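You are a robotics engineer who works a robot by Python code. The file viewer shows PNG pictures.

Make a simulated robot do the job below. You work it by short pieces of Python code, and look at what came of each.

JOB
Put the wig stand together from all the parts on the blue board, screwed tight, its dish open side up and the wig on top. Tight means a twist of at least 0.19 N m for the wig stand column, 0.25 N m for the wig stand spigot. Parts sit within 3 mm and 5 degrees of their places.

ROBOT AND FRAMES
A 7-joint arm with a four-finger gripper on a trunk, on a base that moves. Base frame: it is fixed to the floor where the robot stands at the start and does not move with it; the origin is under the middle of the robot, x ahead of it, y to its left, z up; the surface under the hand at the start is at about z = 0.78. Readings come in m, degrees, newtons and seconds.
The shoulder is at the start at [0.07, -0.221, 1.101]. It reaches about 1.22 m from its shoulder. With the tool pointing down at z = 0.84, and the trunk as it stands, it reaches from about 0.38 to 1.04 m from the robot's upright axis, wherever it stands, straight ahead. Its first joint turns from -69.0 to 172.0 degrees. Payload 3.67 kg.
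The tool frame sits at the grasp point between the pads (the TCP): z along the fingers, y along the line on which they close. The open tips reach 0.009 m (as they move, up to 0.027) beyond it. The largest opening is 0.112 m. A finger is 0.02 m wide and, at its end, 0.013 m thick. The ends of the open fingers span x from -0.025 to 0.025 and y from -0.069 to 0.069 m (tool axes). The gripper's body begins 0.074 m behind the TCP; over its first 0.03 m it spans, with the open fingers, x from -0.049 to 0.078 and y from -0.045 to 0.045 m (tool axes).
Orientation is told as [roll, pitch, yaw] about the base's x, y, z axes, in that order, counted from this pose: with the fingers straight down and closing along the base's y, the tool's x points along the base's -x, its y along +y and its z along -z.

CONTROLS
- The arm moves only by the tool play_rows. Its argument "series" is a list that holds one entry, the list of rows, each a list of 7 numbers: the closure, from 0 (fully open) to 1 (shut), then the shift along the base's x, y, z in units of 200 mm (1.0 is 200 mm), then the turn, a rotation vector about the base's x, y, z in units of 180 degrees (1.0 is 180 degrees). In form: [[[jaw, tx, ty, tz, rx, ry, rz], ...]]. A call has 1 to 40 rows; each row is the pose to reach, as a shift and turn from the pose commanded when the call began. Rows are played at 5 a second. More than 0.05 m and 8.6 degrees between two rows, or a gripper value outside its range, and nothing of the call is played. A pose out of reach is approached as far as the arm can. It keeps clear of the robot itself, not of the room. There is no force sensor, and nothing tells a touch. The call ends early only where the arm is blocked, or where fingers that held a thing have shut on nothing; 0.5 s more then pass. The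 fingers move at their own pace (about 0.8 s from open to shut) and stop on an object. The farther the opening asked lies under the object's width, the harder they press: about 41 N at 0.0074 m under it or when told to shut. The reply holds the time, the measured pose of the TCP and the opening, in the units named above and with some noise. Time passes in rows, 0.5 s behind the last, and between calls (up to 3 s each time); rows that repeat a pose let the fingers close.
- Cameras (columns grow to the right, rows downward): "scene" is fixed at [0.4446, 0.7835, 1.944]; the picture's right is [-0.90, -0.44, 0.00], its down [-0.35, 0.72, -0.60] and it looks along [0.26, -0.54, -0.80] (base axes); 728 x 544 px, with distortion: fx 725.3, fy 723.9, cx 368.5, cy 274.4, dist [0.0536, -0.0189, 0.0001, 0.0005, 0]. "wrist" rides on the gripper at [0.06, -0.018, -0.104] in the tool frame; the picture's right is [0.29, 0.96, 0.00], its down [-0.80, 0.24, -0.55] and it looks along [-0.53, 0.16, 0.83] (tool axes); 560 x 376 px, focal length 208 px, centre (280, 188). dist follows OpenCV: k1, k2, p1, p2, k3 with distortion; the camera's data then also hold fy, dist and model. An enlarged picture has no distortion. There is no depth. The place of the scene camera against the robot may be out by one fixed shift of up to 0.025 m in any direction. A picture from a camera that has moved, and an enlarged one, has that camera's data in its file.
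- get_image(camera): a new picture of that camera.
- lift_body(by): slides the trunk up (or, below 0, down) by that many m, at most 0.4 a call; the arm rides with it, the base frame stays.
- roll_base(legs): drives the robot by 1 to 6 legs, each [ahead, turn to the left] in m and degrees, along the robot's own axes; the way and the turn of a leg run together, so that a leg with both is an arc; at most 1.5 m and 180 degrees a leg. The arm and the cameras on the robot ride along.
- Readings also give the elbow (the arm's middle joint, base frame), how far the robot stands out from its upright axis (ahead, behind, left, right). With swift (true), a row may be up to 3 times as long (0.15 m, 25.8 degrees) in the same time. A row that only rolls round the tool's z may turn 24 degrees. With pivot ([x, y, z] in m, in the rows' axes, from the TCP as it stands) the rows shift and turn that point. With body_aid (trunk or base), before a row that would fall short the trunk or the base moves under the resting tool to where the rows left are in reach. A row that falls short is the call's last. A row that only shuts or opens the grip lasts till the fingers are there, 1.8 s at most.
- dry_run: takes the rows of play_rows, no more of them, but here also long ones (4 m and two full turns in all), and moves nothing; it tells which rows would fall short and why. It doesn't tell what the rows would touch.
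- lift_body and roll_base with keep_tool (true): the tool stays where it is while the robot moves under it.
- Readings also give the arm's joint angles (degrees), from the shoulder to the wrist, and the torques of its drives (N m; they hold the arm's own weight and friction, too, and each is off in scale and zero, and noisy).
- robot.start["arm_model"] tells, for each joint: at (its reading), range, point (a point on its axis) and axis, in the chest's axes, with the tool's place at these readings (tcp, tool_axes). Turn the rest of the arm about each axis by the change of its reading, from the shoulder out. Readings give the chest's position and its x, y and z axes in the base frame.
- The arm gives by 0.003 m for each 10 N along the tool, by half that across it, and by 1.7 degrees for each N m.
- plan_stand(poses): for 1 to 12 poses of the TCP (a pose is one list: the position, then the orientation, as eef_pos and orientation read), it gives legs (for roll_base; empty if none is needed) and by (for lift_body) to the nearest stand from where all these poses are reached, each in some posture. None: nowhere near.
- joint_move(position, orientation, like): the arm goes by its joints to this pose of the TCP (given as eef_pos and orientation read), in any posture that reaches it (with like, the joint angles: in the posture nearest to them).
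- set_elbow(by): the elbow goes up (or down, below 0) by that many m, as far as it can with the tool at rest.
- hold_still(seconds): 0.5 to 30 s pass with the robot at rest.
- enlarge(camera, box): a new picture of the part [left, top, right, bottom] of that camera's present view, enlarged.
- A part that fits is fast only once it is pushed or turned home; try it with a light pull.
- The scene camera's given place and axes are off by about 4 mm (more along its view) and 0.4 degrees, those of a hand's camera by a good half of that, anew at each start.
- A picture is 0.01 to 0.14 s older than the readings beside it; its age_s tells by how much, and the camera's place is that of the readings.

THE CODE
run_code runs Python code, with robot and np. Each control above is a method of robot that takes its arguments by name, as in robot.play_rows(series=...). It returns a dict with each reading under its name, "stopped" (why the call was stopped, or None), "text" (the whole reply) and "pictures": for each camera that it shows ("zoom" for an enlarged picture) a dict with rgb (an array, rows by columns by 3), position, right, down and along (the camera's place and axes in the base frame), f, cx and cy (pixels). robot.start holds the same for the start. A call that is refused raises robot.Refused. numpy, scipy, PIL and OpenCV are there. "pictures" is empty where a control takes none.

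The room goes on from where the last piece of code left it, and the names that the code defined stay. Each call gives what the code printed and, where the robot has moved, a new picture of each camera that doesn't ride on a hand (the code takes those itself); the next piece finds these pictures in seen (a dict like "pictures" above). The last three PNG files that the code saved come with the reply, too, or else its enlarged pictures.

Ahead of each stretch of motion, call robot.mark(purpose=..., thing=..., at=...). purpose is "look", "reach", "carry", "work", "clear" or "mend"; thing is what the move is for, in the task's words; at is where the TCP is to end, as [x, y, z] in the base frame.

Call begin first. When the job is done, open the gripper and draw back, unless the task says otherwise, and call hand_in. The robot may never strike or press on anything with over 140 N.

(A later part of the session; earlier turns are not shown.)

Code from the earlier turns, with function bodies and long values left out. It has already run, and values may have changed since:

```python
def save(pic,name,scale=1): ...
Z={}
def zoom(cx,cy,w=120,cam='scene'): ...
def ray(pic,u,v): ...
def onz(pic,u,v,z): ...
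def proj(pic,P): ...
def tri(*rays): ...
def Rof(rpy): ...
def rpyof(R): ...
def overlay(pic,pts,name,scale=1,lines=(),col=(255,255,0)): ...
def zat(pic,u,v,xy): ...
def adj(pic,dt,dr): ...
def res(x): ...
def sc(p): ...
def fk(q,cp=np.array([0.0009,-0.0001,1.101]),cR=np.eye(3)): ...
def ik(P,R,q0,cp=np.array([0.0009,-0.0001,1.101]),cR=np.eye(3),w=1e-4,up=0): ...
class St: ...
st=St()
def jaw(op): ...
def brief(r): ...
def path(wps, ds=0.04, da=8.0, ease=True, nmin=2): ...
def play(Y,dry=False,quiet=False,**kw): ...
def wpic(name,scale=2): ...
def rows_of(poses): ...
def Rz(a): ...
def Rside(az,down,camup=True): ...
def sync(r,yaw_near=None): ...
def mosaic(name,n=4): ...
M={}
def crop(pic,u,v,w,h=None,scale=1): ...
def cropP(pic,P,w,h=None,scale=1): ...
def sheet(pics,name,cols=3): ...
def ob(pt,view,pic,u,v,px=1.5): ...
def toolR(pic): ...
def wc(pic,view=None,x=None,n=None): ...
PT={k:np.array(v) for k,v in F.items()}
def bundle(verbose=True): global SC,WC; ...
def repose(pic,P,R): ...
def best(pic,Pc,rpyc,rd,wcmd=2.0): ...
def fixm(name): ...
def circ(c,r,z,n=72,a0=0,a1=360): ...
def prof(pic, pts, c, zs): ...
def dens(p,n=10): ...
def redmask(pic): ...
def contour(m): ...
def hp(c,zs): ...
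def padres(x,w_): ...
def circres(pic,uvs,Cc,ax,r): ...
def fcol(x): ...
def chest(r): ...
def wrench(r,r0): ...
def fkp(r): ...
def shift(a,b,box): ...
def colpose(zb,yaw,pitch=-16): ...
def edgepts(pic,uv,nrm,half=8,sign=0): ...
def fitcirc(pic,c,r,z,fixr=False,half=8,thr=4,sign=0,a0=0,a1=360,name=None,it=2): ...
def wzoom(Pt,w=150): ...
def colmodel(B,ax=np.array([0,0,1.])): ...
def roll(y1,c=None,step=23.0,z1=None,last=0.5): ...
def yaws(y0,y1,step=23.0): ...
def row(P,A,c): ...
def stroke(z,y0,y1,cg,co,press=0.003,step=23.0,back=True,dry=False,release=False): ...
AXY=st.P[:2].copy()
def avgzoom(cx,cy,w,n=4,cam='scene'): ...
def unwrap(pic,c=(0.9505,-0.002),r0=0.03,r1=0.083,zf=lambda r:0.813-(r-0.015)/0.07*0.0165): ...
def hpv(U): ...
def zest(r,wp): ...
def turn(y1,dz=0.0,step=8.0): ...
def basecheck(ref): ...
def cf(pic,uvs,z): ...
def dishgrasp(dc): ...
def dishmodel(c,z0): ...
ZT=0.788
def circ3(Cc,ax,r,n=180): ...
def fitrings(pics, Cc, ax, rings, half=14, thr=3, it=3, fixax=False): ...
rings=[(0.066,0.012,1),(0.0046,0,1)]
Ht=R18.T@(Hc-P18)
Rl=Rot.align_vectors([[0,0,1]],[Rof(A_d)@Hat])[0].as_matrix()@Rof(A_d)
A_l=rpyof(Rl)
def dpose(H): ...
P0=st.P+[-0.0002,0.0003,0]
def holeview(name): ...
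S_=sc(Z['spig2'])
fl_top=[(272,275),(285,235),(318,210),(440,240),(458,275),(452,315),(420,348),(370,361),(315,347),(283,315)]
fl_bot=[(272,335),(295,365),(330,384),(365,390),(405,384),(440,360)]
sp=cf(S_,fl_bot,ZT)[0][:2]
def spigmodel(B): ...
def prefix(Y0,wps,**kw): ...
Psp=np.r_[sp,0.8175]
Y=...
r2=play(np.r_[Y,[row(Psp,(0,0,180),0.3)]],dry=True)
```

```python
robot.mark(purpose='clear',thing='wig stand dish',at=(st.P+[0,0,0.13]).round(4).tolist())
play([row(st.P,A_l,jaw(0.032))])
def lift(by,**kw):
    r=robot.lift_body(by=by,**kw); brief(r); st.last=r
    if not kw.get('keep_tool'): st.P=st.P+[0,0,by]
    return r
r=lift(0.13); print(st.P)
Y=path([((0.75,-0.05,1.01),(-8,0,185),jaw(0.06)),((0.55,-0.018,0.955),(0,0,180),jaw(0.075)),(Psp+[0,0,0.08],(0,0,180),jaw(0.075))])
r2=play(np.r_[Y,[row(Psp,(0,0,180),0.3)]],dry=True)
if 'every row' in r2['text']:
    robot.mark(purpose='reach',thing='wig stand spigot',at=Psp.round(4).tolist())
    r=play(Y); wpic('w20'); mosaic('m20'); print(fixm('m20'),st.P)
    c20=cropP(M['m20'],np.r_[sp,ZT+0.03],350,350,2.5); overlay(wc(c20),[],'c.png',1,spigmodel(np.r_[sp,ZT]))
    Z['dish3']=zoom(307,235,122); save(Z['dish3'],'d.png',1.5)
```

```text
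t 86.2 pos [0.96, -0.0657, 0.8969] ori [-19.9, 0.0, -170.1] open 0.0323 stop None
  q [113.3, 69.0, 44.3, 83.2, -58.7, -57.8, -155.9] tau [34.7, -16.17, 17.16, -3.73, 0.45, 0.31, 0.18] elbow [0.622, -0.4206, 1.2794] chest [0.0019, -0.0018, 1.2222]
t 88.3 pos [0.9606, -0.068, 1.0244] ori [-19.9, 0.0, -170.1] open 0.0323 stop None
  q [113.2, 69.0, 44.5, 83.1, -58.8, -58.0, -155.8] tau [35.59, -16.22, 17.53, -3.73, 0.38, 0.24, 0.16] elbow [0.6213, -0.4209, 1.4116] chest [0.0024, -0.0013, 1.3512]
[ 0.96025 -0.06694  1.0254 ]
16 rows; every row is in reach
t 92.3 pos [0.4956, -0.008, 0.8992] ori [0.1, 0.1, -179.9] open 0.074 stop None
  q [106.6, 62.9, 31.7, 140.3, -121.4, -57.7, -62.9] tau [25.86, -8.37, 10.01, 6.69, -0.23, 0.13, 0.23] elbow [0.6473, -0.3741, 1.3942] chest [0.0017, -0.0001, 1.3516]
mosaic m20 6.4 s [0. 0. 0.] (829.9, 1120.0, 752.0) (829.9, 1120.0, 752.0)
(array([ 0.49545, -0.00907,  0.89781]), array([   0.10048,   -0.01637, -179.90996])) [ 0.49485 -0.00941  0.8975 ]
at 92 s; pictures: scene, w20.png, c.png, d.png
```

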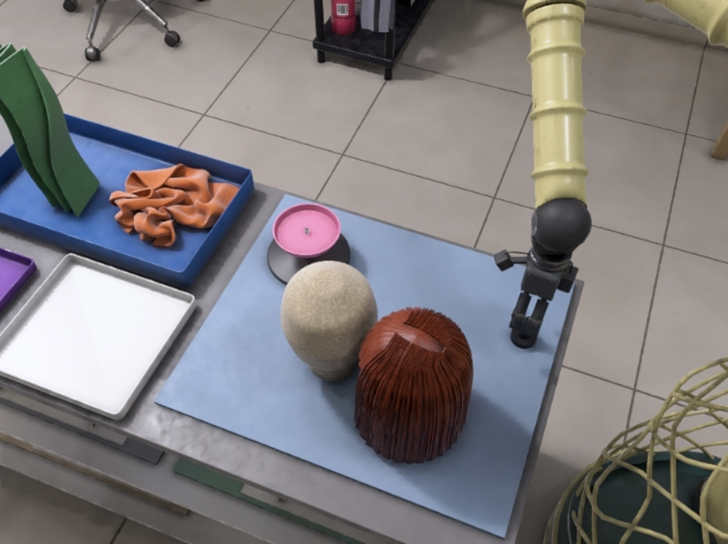

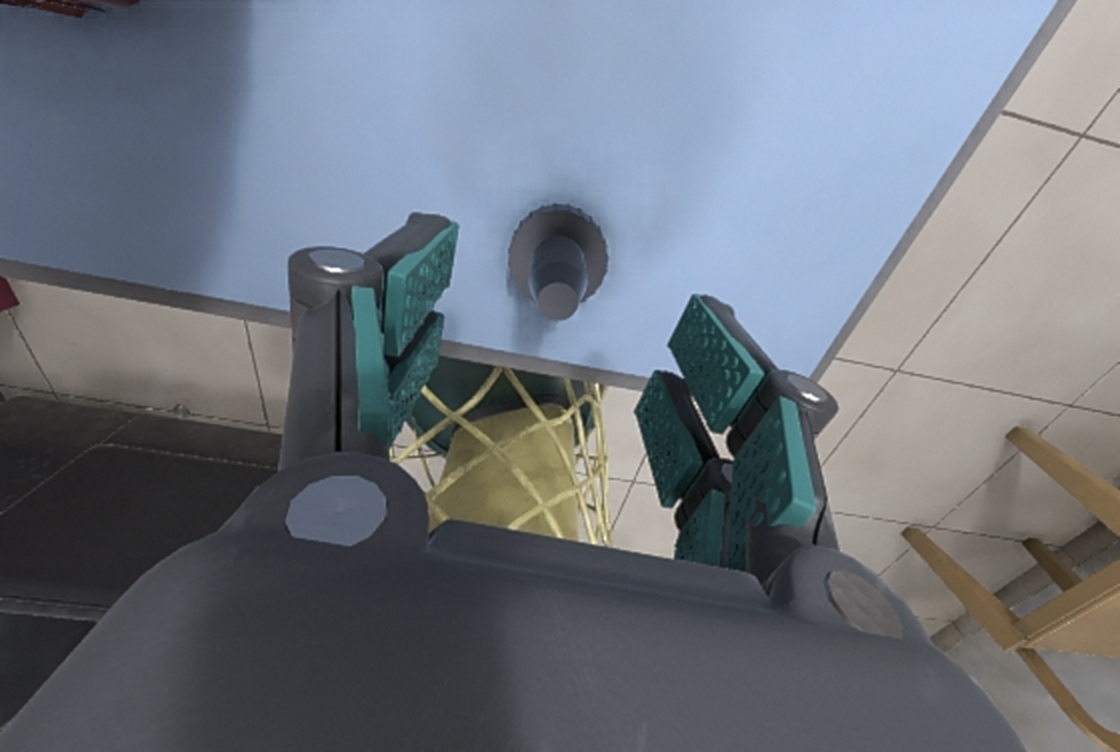

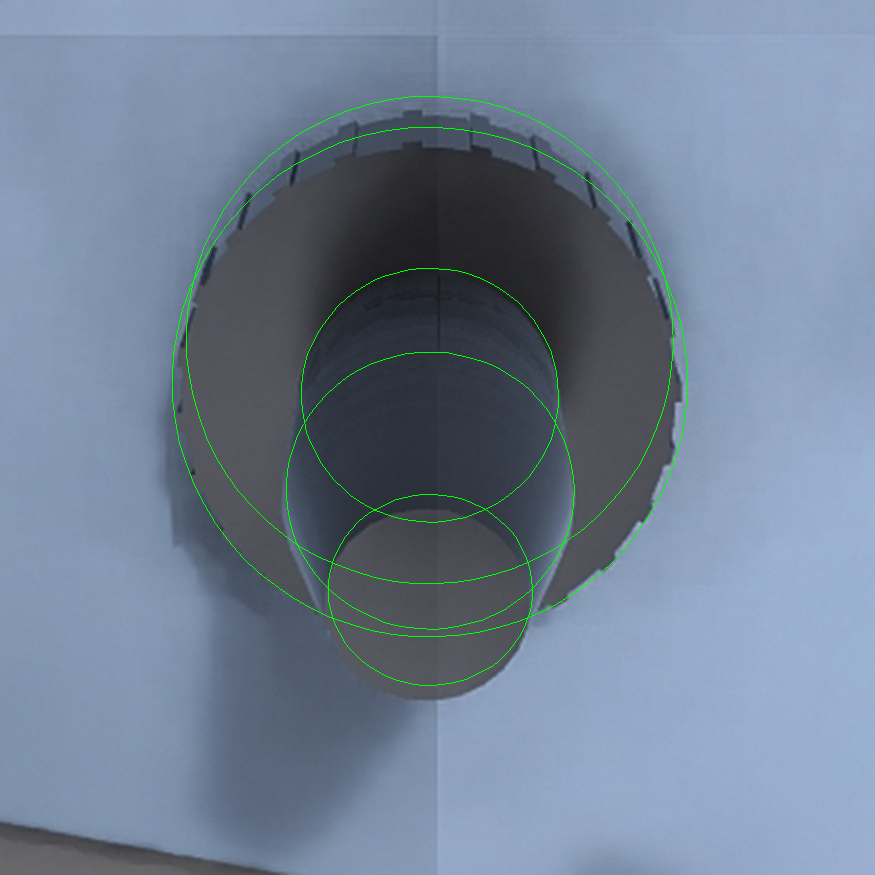

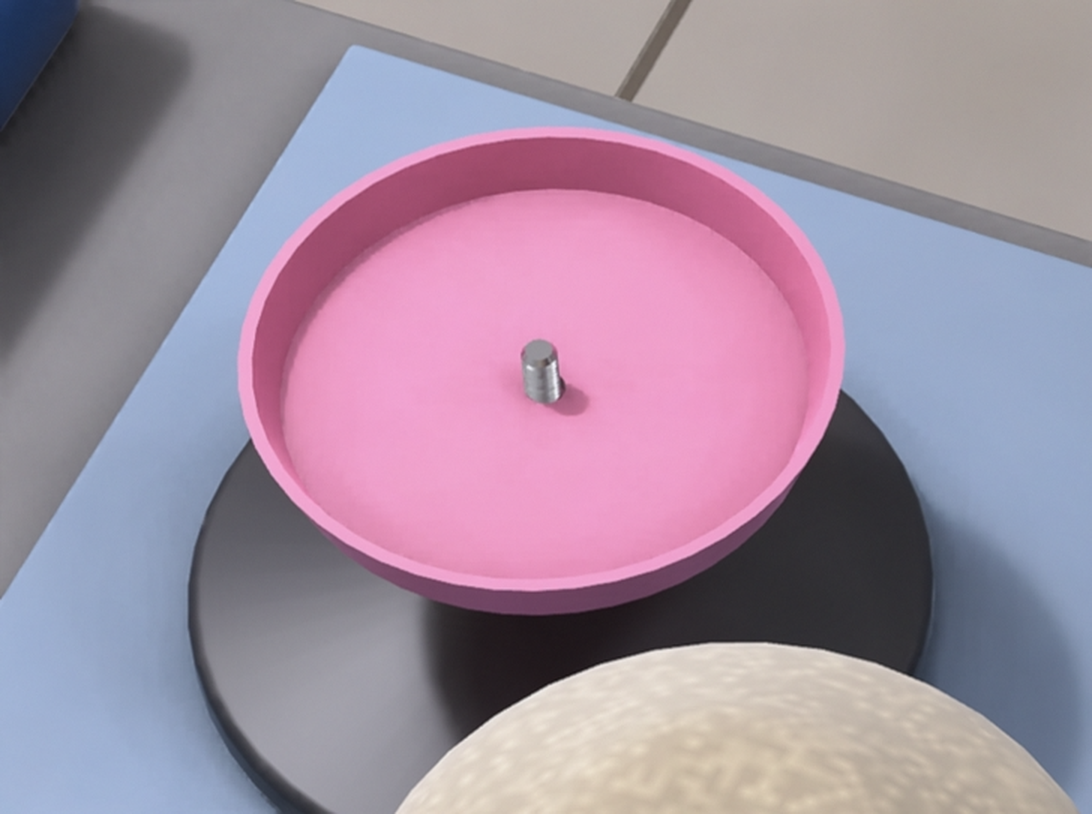

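```python
PT['spig']=np.r_[sp,0.85]; ob('spig','S',Z['spig2'],402,181,1.2); ob('spig','m20',c20,429,605,2)
bundle(); 
spc=onz(wc(repose(c20,st.P,Rof([0.1,0,180.1]))),429,605,PT['spig'][2]); print('commanded terms',spc)
ft=[(445,147),(380,153),(320,178),(265,217),(505,158),(565,187),(615,232),(652,290),(676,410),(660,485),(628,540),(590,578)]
for z in (0.799,0.801,0.803): print(z,cf(wc(c20,'m20'),ft,z))
print(cf(wc(c20,'m20'),[(445,115),(385,119),(325,141),(270,180),(505,126),(562,155),(612,202)],ZT))
Psp=np.r_[(spc[:2]+PT['spig'][:2])/2,0.8175]
cs=jaw(0.0415)
Y=path([(Psp,(0,0,180),jaw(0.06))],ds=0.02); Y=np.r_[Y,[row(Psp,(0,0,180),jaw(0.051)),row(Psp,(0,0,180),cs)]]
r=play(Y); wpic('w21',0)
zc=repose(wzoom((0,0,0.005),190),np.zeros(3),np.eye(3))
def spigmodel3(B,ax): return [circ3(B+h*ax,ax,r_) for r_,h in [(0.024,0),(0.024,0.013),(0.0125,0.013),(0.008,0.062)]]
overlay(wc(zc),[],'b.png',2,spigmodel3(np.array([0,0,0.8175-ZT]),np.array([0,0,-1.])))
```

```text
SC [  2.0528  -17.65868  19.38      2.27445   5.65522   0.23608] 
WC [ 1.578    0.01609  0.73413 -2.13345  0.6175   3.35066] sd [0.34 0.21 1.11 1.05 1.2  1.07] cost 18.744643740002143
c3 [0.40243 0.3553  0.78726] sd mm [0.67 0.61 1.6 ]
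col [0.68683 0.33945 0.85636] sd mm [0.32 0.38 1.11]
crown [0.57146 0.18681 1.03697] sd mm [0.34 0.32 1.12]
hole [0.95563 0.29172 0.79303] sd mm [0.46 0.45 1.03]
spig [ 0.49423 -0.00947  0.8499 ] sd mm [0.56 0.52 1.79]
stud [ 0.94989 -0.00058  0.82765] sd mm [0.37 0.36 1.07]
[]
commanded terms [ 0.49375 -0.0098   0.8499 ]
0.799 (array([ 0.49325, -0.01012,  0.02425]), np.float64(0.27))
0.801 (array([ 0.49388, -0.00993,  0.02401]), np.float64(0.27))
0.803 (array([ 0.49451, -0.00974,  0.02377]), np.float64(0.26))
(array([ 0.49467, -0.00964,  0.02365]), np.float64(0.05))
t 95.3 pos [0.4935, -0.0094, 0.8193] ori [0.1, 0.2, -179.9] open 0.0469 stop None
  q [95.5, 58.7, 33.1, 134.2, -130.2, -53.2, -57.6] tau [28.17, -2.35, 9.17, 7.75, -0.13, -0.02, 0.25] elbow [0.667, -0.3362, 1.3469] chest [0.0018, 0.0003, 1.3513]
at 95 s; pictures: scene, b.png
```

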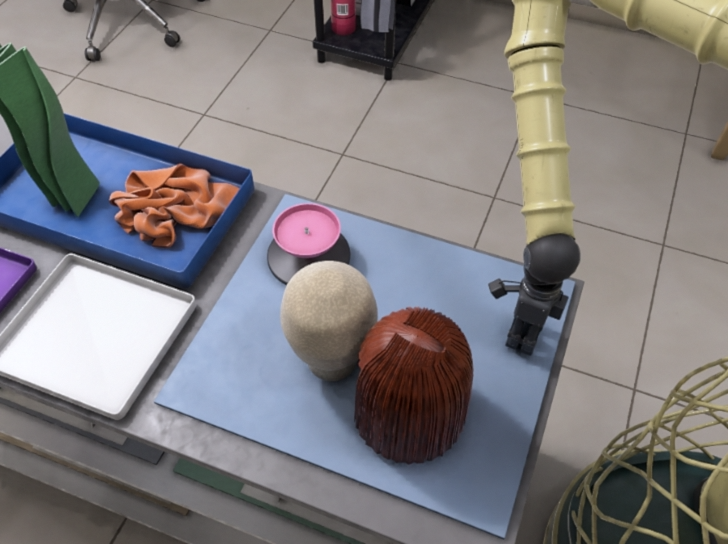

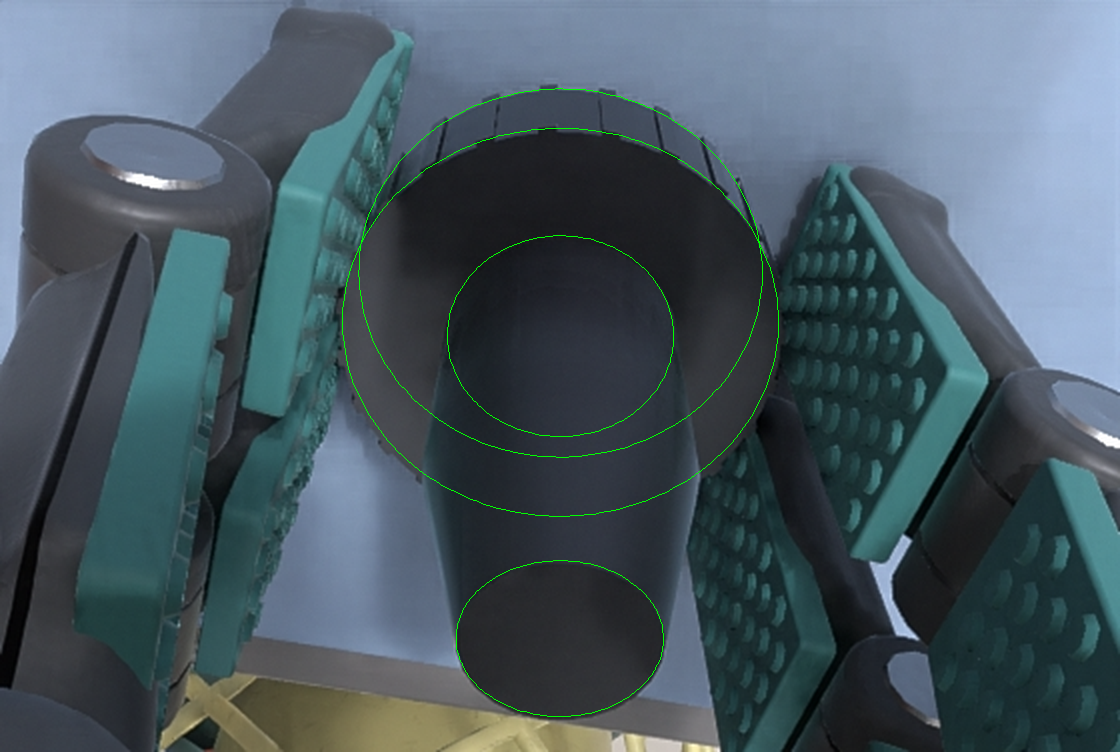

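```python
print('stud by scene',onz(sc(Z['dish3']),539/1.5,352/1.5,0.8803),onz(sc(Z['col3']),539/1.5,283/1.5,0.8803))
print(fitrings([sc(Z['dish3'])],np.r_[AXY,0.867],[0,0,1],rings,half=8))
HS=0.0295; Pa=np.r_[AXY,0.8803+HS+0.008]
robot.mark(purpose='carry',thing='wig stand spigot',at=np.r_[AXY,0.8803+HS-0.007].round(4).tolist())
Y=path([(Psp+[0.012,0,0.05],(0,0,181),cs),((0.70,-0.02,0.945),(0,0,192),cs),((0.925,-0.003,0.955),(0,0,204),cs),(Pa,(0,0,205),cs)])
r=play(Y,dry=True)
if 'every row' in r['text']:
    r=play(Y); wpic('w22'); mosaic('m22'); print(fixm('m22'),st.P)
    mc=wc(repose(M['m22'],st.P,toolR(M['m22'])))
    print('dish, commanded terms',fitcirc(mc,AXY,0.066,0.879,half=12)); print('base',fitcirc(mc,AXY,0.0857,0.7965,sign=1,half=8,fixr=True))
    zc=repose(wzoom((0,0,0.005),190),np.zeros(3),np.eye(3)); overlay(wc(zc),[],'b.png',1.5,spigmodel3(np.array([0,0,HS]),np.array([0,0,-1.])))
    g0=zoom(300,205,160); rfree=r
```

```text
stud by scene [ 0.9494  -0.00014  0.8803 ] [ 0.94949 -0.00087  0.8803 ]
(array([ 0.9497 , -0.00148,  0.86651]), array([-0.00148, -0.00285,  0.99999]), 282, 333)
15 rows; every row is in reach
t 98.8 pos [0.9488, -0.0027, 0.9163] ori [-0.3, 0.1, -155.3] open 0.0469 stop None
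  q [105.2, 54.3, 39.8, 81.7, -72.9, -54.6, -152.3] tau [44.16, -10.68, 14.78, -4.82, 0.0, 0.12, 0.18] elbow [0.6772, -0.2988, 1.4062] chest [0.001, -0.0008, 1.3504]
mosaic m22 6.7 s [0. 0. 0.] (829.9, 1120.0, 752.0) (829.9, 1120.0, 752.0)
(array([ 0.94949, -0.00229,  0.91681]), array([  -0.12112,    0.04308, -155.17442])) [ 0.9496 -0.0014  0.9178]
dish, commanded terms (array([ 0.95147, -0.00091]), np.float64(0.06486008401185972), 76)
base (array([0.95044, 0.     ]), 0.0857, 72)
at 99 s; pictures: scene, w22.png, b.png
```

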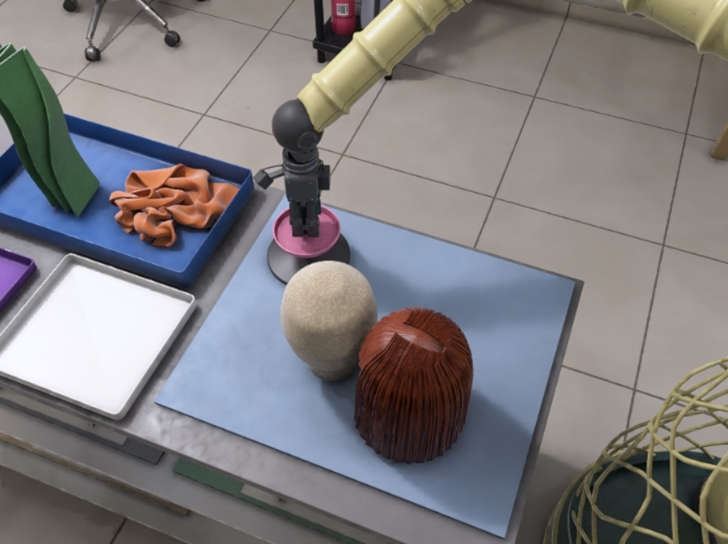

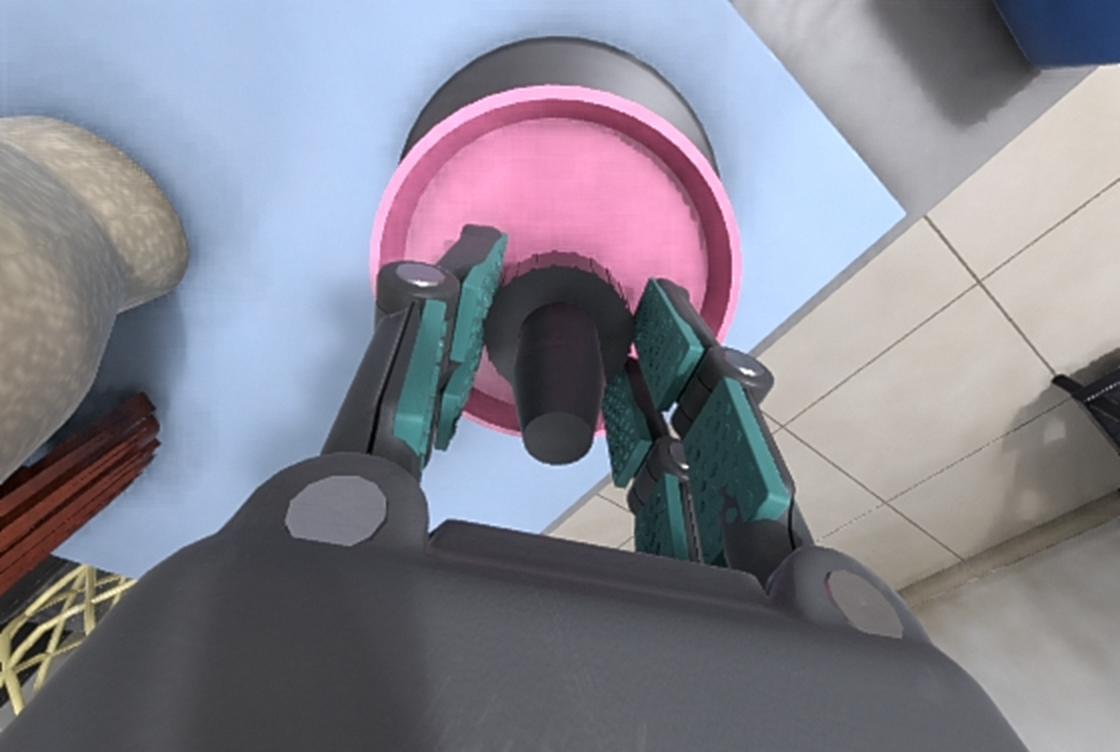

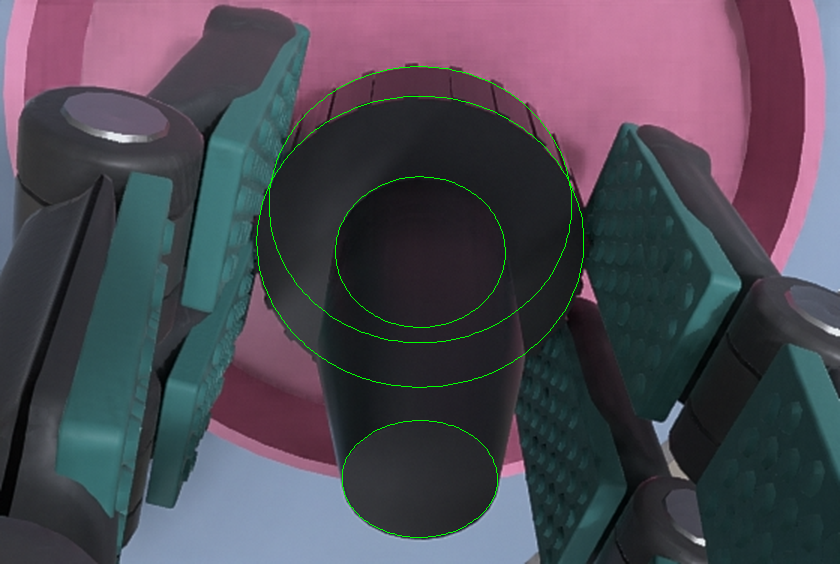

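```python
for ini in ([0.9505,0.0,0.868],[0.950,-0.0007,0.8675]):
    Hc,Hax,n1,n2=fitrings([mc],ini,[0,0,1],[(0.066,0.012,1),(0.063,0.012,1)],half=7,fixax=True); print(Hc,Hax,n1,n2)
overlay(cropP(mc,Hc,900,800,1),[],'a.png',1,[circ3(Hc+h*Hax,Hax,r_) for r_,h in [(0.066,0.012),(0.063,0.012)]]+[circ((0.95044,0),0.0857,0.7965)])
print(fitcirc(sc(g0),PT['stud'],0.0846,0.7965,sign=1,a0=-30,a1=40,fixr=True,half=5),fitcirc(sc(Z['dish3']),PT['stud'],0.0846,0.7965,sign=1,a0=180,a1=400,fixr=True,half=5))
print(fkp(st.last))
```

```text
[0.9503  0.00054 0.86833] [0. 0. 1.] 233 247
[0.9503  0.00053 0.86833] [0. 0. 1.] 234 248
(array([ 0.95093, -0.00175]), 0.0846, 113) (array([ 0.95108, -0.00211]), 0.0846, 75)
[ 0.94715 -0.00232  0.91785]
at 99 s; pictures: a.png
```

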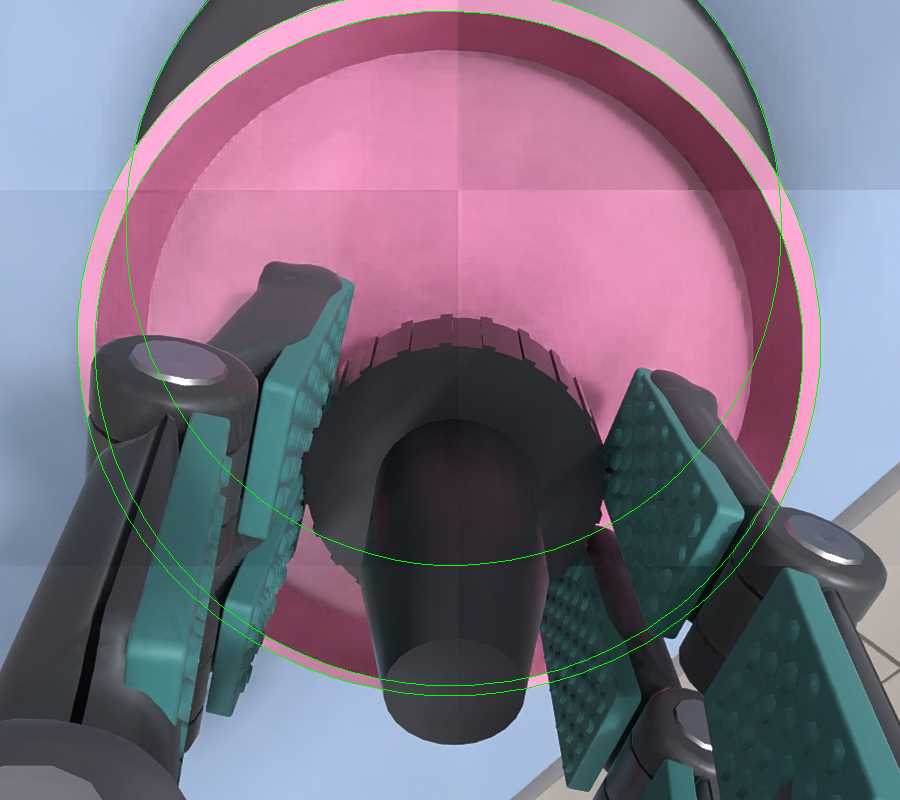

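```python
st.P=st.P+np.array([-0.0009,-0.0016,-0.0011])
zt=0.8803+HS
def dishrel(z0=0.867):
    a=zoom(280,140,280,'wrist'); a=wc(repose(a,st.P,toolR(a)))
    best_=max([fitrings([a],np.r_[AXY,z0+d],[0,0,1],[(0.066,0.012,1),(0.063,0.012,1)],half=4,fixax=True) for d in (-0.005,-0.0025,0,0.002)],key=lambda t:t[2])
    Hc=best_[0]; print('dish axis off hand',(Hc[:2]-st.P[:2])*1e3,'hand z by dish %.4f'%(st.P[2]-(Hc[2]-0.8672)),'cmd %.4f'%st.P[2],best_[2:]); return a
dishrel()
r=play([row(np.r_[AXY,zt+d],(0,0,205),cs) for d in (0.004,0.001,-0.0015,-0.004,-0.006)]); dishrel(); print(wrench(r,rfree))
```

```text
dish axis off hand [0.69699 1.88741] hand z by dish 0.9167 cmd 0.9167 (211, 243)
t 100.7 pos [0.9503, -0.0009, 0.9049] ori [0.1, -0.2, -154.8] open 0.0469 stop None
  q [103.9, 53.2, 39.7, 80.6, -72.5, -53.9, -152.7] tau [45.14, -9.44, 15.2, -5.71, -0.09, 0.33, 0.22] elbow [0.6785, -0.2932, 1.4015] chest [0.0011, -0.0009, 1.3504]
dish axis off hand [-0.87532 -0.97485] hand z by dish 0.9046 cmd 0.9038 (248, 272)
(array([-1.2, -0.1, -0.7]), array([ 0.98,  1.24,  0.42, -0.89, -0.09,  0.21,  0.04]))
at 101 s; pictures: scene, 336_zoom.png, 338_zoom.png
```

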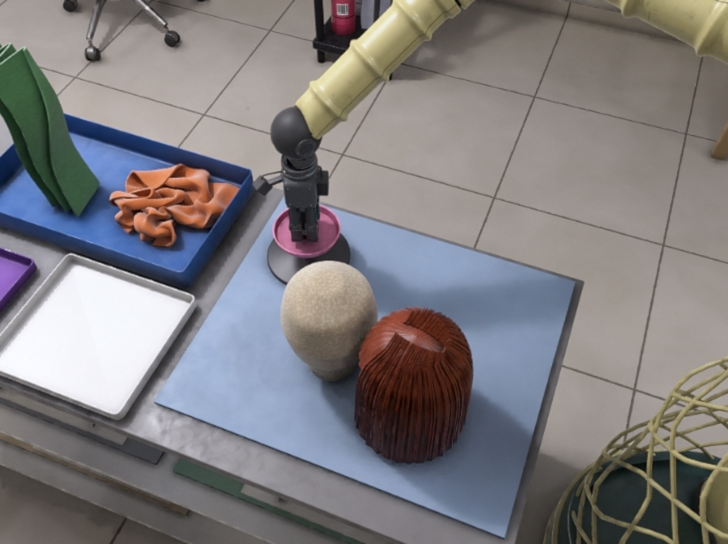

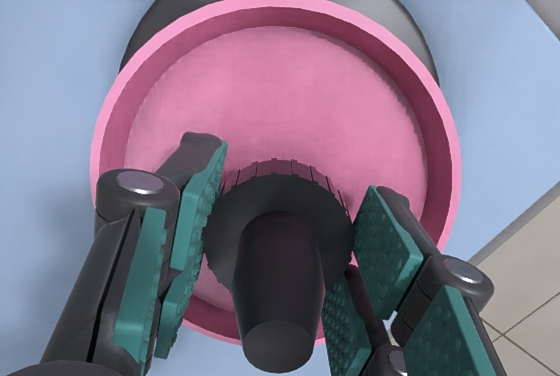

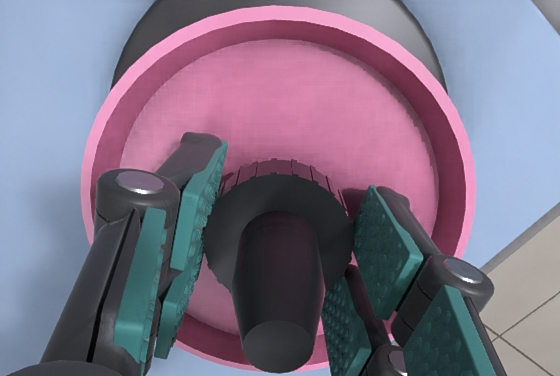

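```python
st.P=st.P+np.array([0.0004,0.0006,0.0005]); r1=st.last
r=play([row(np.r_[AXY,zt+d],(0,0,205),cs) for d in (-0.0075,-0.0098)]); dishrel(); print(wrench(r,r1))
```

```text
t 101.4 pos [0.9492, -0.0002, 0.9007] ori [0.0, -0.1, -154.8] open 0.0469 stop None
  q [103.7, 53.3, 39.6, 80.6, -72.5, -53.4, -152.8] tau [43.55, -8.11, 14.5, -5.27, -0.11, 0.09, 0.17] elbow [0.6831, -0.2874, 1.4007] chest [0.0013, -0.0007, 1.3504]
dish axis off hand [-0.41413 -0.35513] hand z by dish 0.9010 cmd 0.9000 (247, 270)
(array([0.7, 0.9, 1.2]), array([-1.59,  1.33, -0.7 ,  0.44, -0.02, -0.24, -0.05]))
at 101 s; pictures: scene, 341_zoom.png
```

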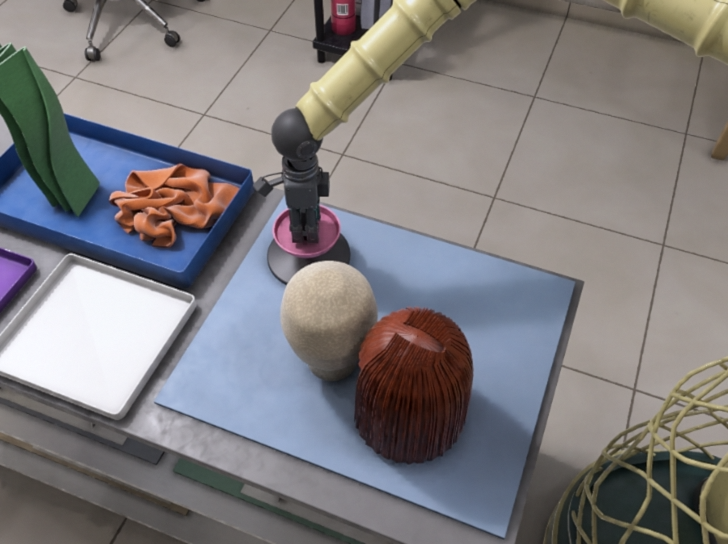

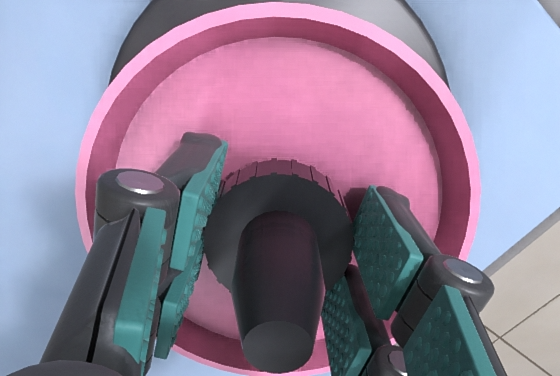

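```python
robot.mark(purpose='work',thing='wig stand spigot',at=np.r_[AXY,0.8672+HS].round(4).tolist())
Pp=np.r_[AXY,0.8978]
Y=np.array([row(Pp,(0,0,202),cs)]+[row(Pp,(0,0,y),cs) for y in yaws(202,-160,20)])
r=play(Y,dry=True)
if 'every row' in r['text']:
    r=play(Y); a=dishrel(); save(a,'a.png',1.5)
```

```text
20 rows; every row is in reach
t 105.8 pos [0.9482, 0.001, 0.8994] ori [0.1, 0.0, -160.4] open 0.0469 stop None
  q [112.2, 16.1, -16.9, 80.3, 18.2, -32.6, 158.3] tau [50.61, -7.73, -2.93, -9.57, 0.08, 0.23, 0.16] elbow [0.6592, -0.0015, 1.5034] chest [-0.0007, -0.0001, 1.3514]
dish axis off hand [-0.32986 -0.39219] hand z by dish 0.9001 cmd 0.8978 (233, 262)
at 106 s; pictures: scene, a.png
```

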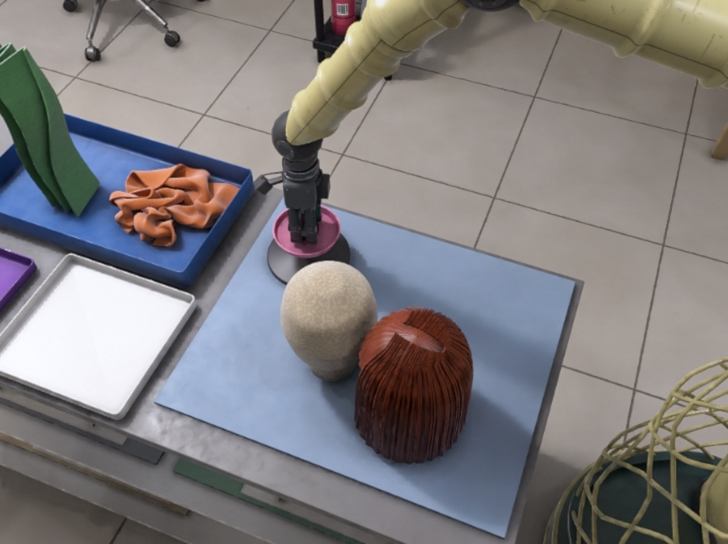

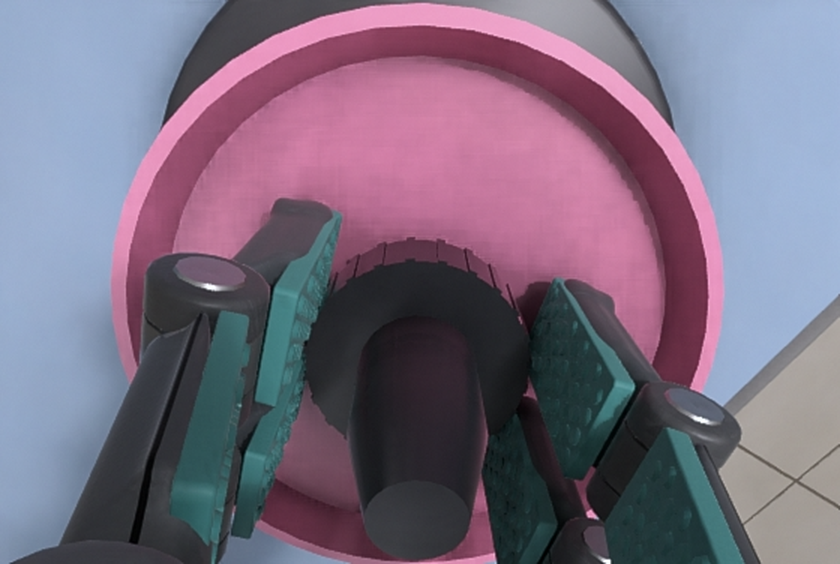

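```python
cos_=jaw(0.061)
def spigrel():
    zc=wc(repose(wzoom((0,0,0.005),190),np.zeros(3),np.eye(3)))
    B,_,n1,n2=fitrings([zc],[0,0,HS],[0,0,-1.],[(0.024,0.013,1),(0.008,0.062,1)],half=5,thr=1,fixax=True); print('spigot bottom in hand',B*1e3,n1,n2); return B
spigrel()
Y=stroke(0.8996,205,-160,cs,cos_,release=True,press=0.0028)
r=play(Y,dry=True)
if 'every row' in r['text']:
    r=play(Y); a=dishrel(); spigrel(); save(a,'a.png',1.5)
```

```text
spigot bottom in hand [ 0.24321 -0.06438 28.83779] 265 315
38 rows; every row is in reach
t 114.8 pos [0.9482, 0.0009, 0.8991] ori [0.0, 0.2, -159.8] open 0.0469 stop None
  q [112.3, 16.0, -17.0, 80.4, 18.4, -32.4, 157.6] tau [49.95, -7.99, -3.04, -9.71, 0.11, 0.38, 0.2] elbow [0.6592, -0.0015, 1.5034] chest [-0.0005, -0.0007, 1.3514]
dish axis off hand [-0.26661 -0.31903] hand z by dish 0.8995 cmd 0.8968 (231, 252)
spigot bottom in hand [ 0.45713 -0.12735 29.81022] 245 313
at 115 s; pictures: scene, a.png
```

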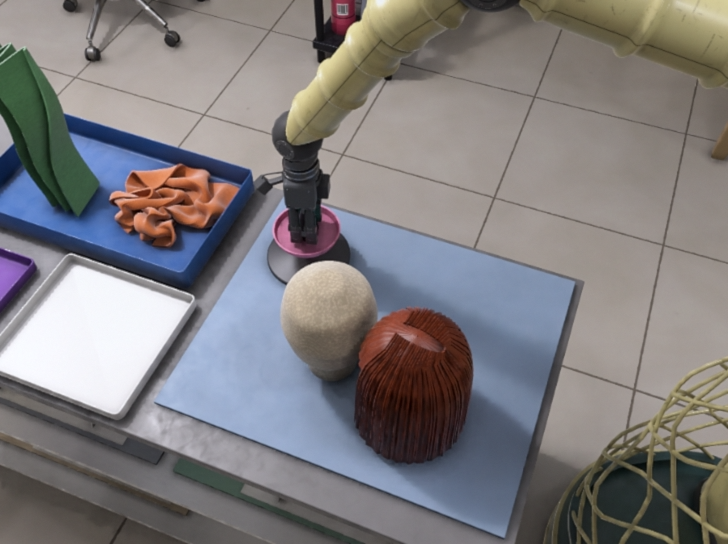

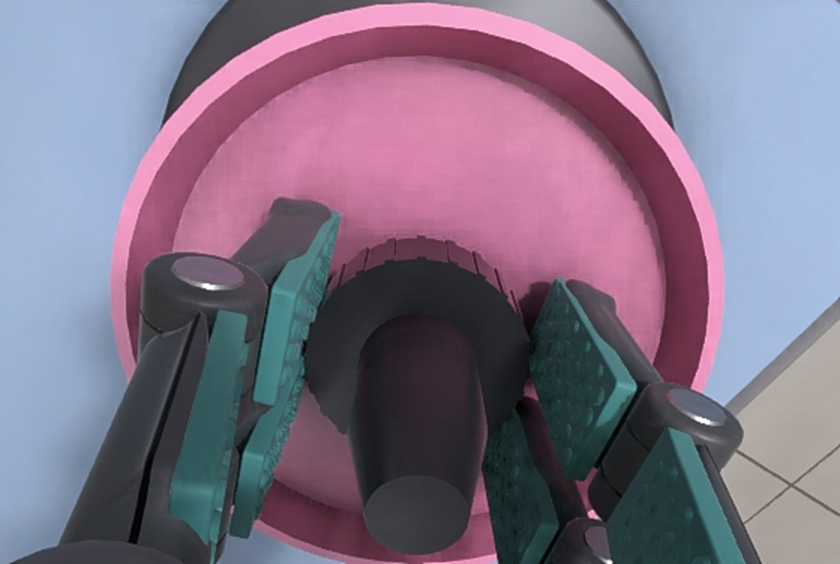

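```python
Y=stroke(0.8976,205,-160,cs,cos_,release=True,press=0.0028)
r=play(Y); a=dishrel(); spigrel(); save(a,'a.png',1.5)
```

```text
t 123.6 pos [0.9487, -0.0002, 0.8964] ori [0.1, 0.3, -160.0] open 0.0465 stop None
  q [112.0, 15.5, -17.6, 80.4, 20.1, -32.4, 156.6] tau [51.74, -8.22, -2.28, -10.82, 0.25, 0.09, 0.25] elbow [0.6604, 0.0031, 1.5056] chest [0.0, -0.0006, 1.3511]
dish axis off hand [-0.16662  0.00558] hand z by dish 0.8972 cmd 0.8948 (220, 242)
spigot bottom in hand [ 0.57915 -0.30313 28.85253] 251 305
at 124 s; pictures: scene, a.png
```

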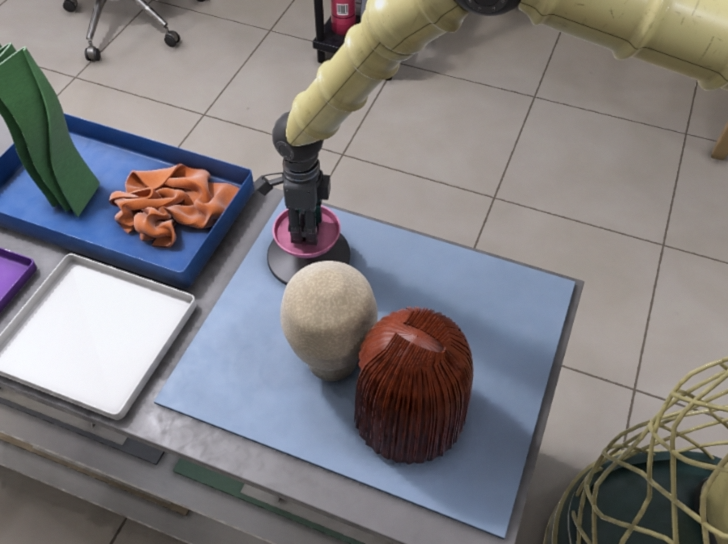

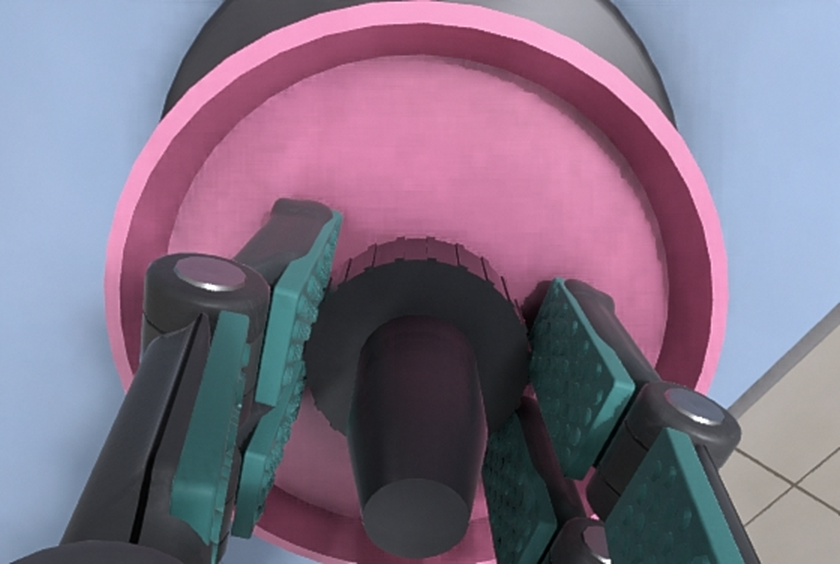

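```python
Y=stroke(0.8967,216,-75,cs,cos_,release=True,press=0.004)
r=play(Y,dry=True)
if 'every row' in r['text']:
    r=play(Y); a=dishrel(); spigrel(); pics=[wzoom((0,0,0.02),140)]; ga=avgzoom(306,245,122)
    for y in (-115,-140,-165):
        if r['joint torques'][6]>0.42: break
        r=play(turn(y,step=8)); pics.append(wzoom((0,0,0.02),140))
    dishrel(); spigrel(); sheet(pics,'s.png',2); gb=basecheck(ga)
```

```text
35 rows; every row is in reach
t 132.1 pos [0.9491, -0.0005, 0.8965] ori [0.3, 0.0, -74.9] open 0.0461 stop None
  q [114.1, 26.9, -3.7, 80.2, -13.6, -31.8, 94.8] tau [46.14, -9.97, 2.46, -9.15, 0.2, 0.62, 0.14] elbow [0.6786, -0.0903, 1.5083] chest [-0.0006, -0.0002, 1.352]
dish axis off hand [-0.39326  0.30054] hand z by dish 0.8972 cmd 0.8927 (214, 227)
spigot bottom in hand [ 0.36001  0.22578 30.19513] 246 290
t 133.7 pos [0.9487, -0.0004, 0.8964] ori [0.3, 0.1, -114.8] open 0.0461 stop None
  q [113.5, 21.6, -10.2, 80.3, 1.9, -31.3, 124.0] tau [47.87, -9.57, -0.71, -10.43, 0.14, 0.49, 0.21] elbow [0.6697, -0.0473, 1.5108] chest [-0.0002, 0.0001, 1.3515]
t 135.0 pos [0.9492, 0.0001, 0.8961] ori [0.1, 0.0, -139.1] open 0.0461 stop None
  q [112.6, 18.6, -13.7, 80.0, 10.7, -31.8, 142.3] tau [48.04, -8.19, -3.19, -10.37, 0.01, 0.57, 0.52] elbow [0.6643, -0.02, 1.5056] chest [0.0, 0.0002, 1.3511]
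dish axis off hand [-0.52856 -0.33702] hand z by dish 0.8969 cmd 0.8927 (218, 236)
spigot bottom in hand [-0.23081  0.05152 29.93086] 230 280
(array([ 0.95086, -0.00151]), np.float64(0.08475685632446583), 74)
at 135 s; pictures: scene, s.png, a.png
```

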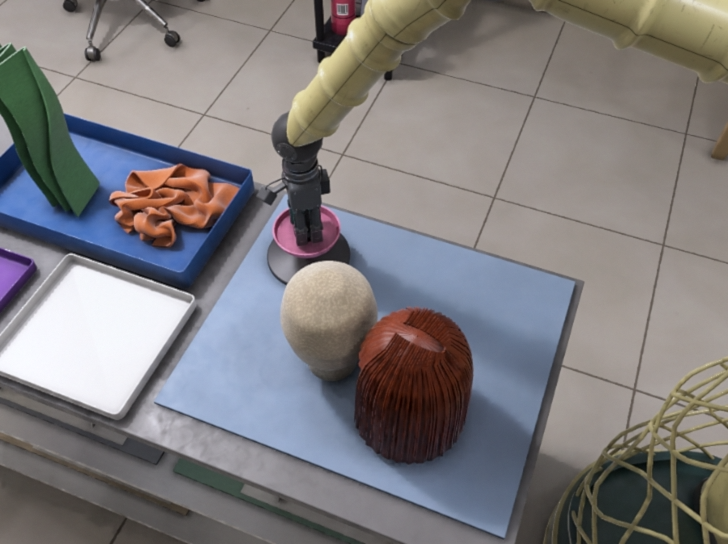

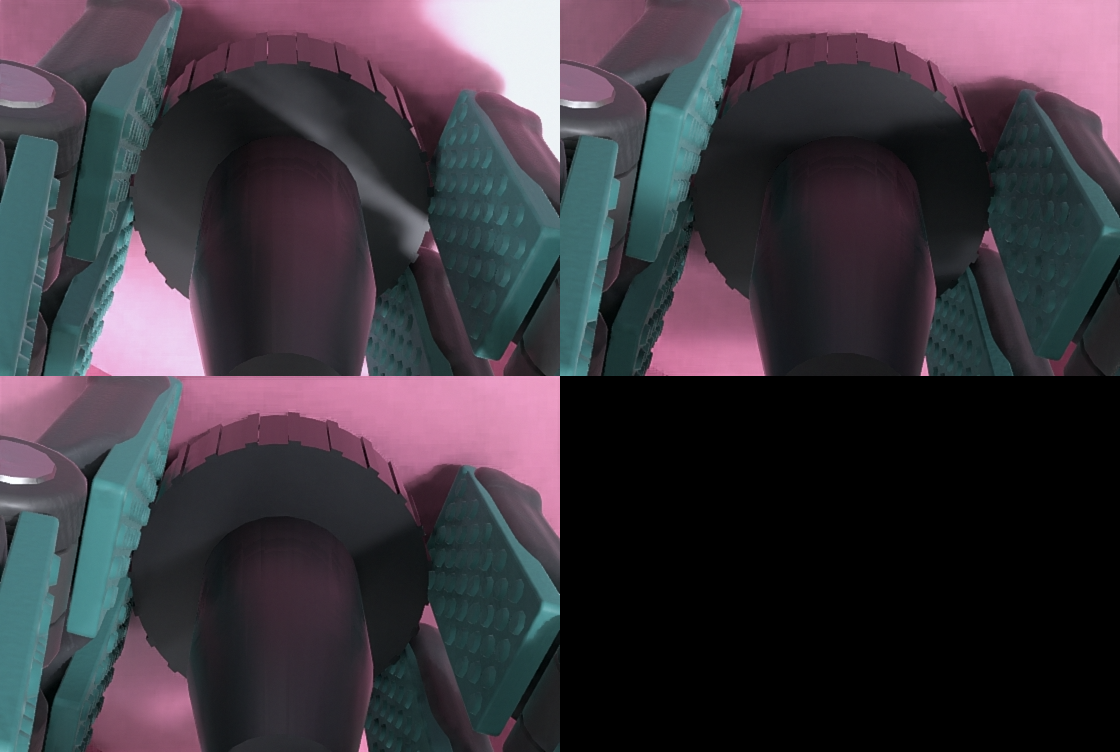

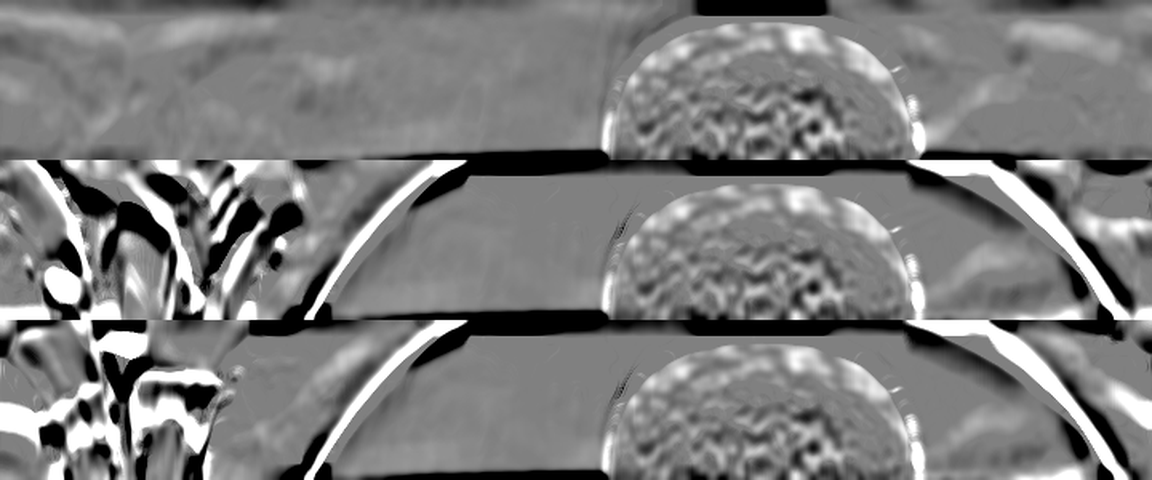

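```python
cs2=jaw(0.037)
Y=[row(st.P,st.rpy,cs2)]+[row(st.P,(0,0,y),cs2) for y in (-143,-146,-148)]
r=play(Y); pics.append(wzoom((0,0,0.02),140)); sheet(pics[-2:],'s.png',2); dishrel(); spigrel()
```

```text
t 136.4 pos [0.9491, 0.0001, 0.8961] ori [0.2, 0.2, -146.7] open 0.0455 stop None
  q [112.4, 17.6, -15.0, 80.2, 14.0, -31.8, 147.6] tau [46.63, -7.6, -2.62, -7.69, 0.57, -0.05, 0.86] elbow [0.663, -0.0107, 1.5075] chest [0.0, 0.0003, 1.3512]
dish axis off hand [-0.36412 -0.28868] hand z by dish 0.8970 cmd 0.8927 (213, 234)
spigot bottom in hand [-0.14222  0.09691 30.02604] 255 296
at 136 s; pictures: scene, s.png
```

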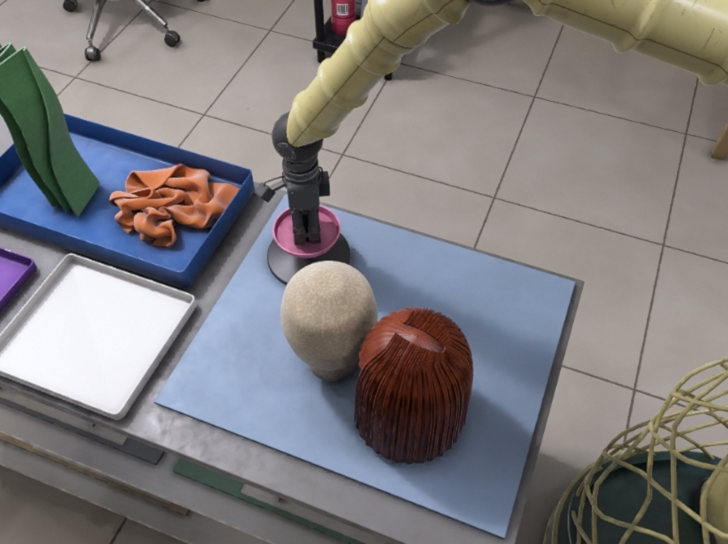

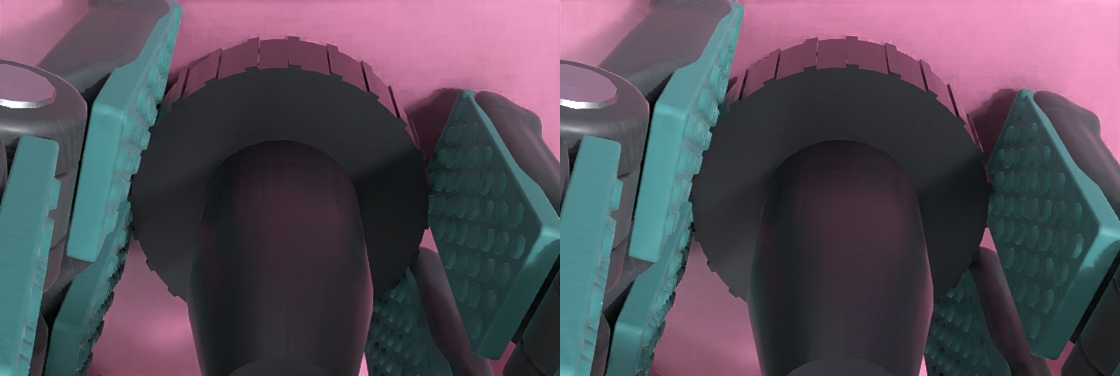

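```python
h19=crop(M['m19'],350,750,700,900,1.2); h22=crop(M['m22'],250,680,500,1000,1.1); h7=crop(M['m7'],300,600,600,1100,1.0)
def bright(p,g=0.6):
    q=dict(p); q['rgb']=(255*(p['rgb']/255.)**g).astype(np.uint8); return q
save(bright(h19),'a.png'); sheet([bright(h22),bright(h7)],'b.png',2)
h6=crop(M['m6'],320,520,640,1040,1.0); h4=crop(M['m4'],1880,1100,720,800,1.0); sheet([bright(h6),bright(h4)],'c.png',2)
```

```text
at 136 s; pictures: a.png, b.png, c.png
```

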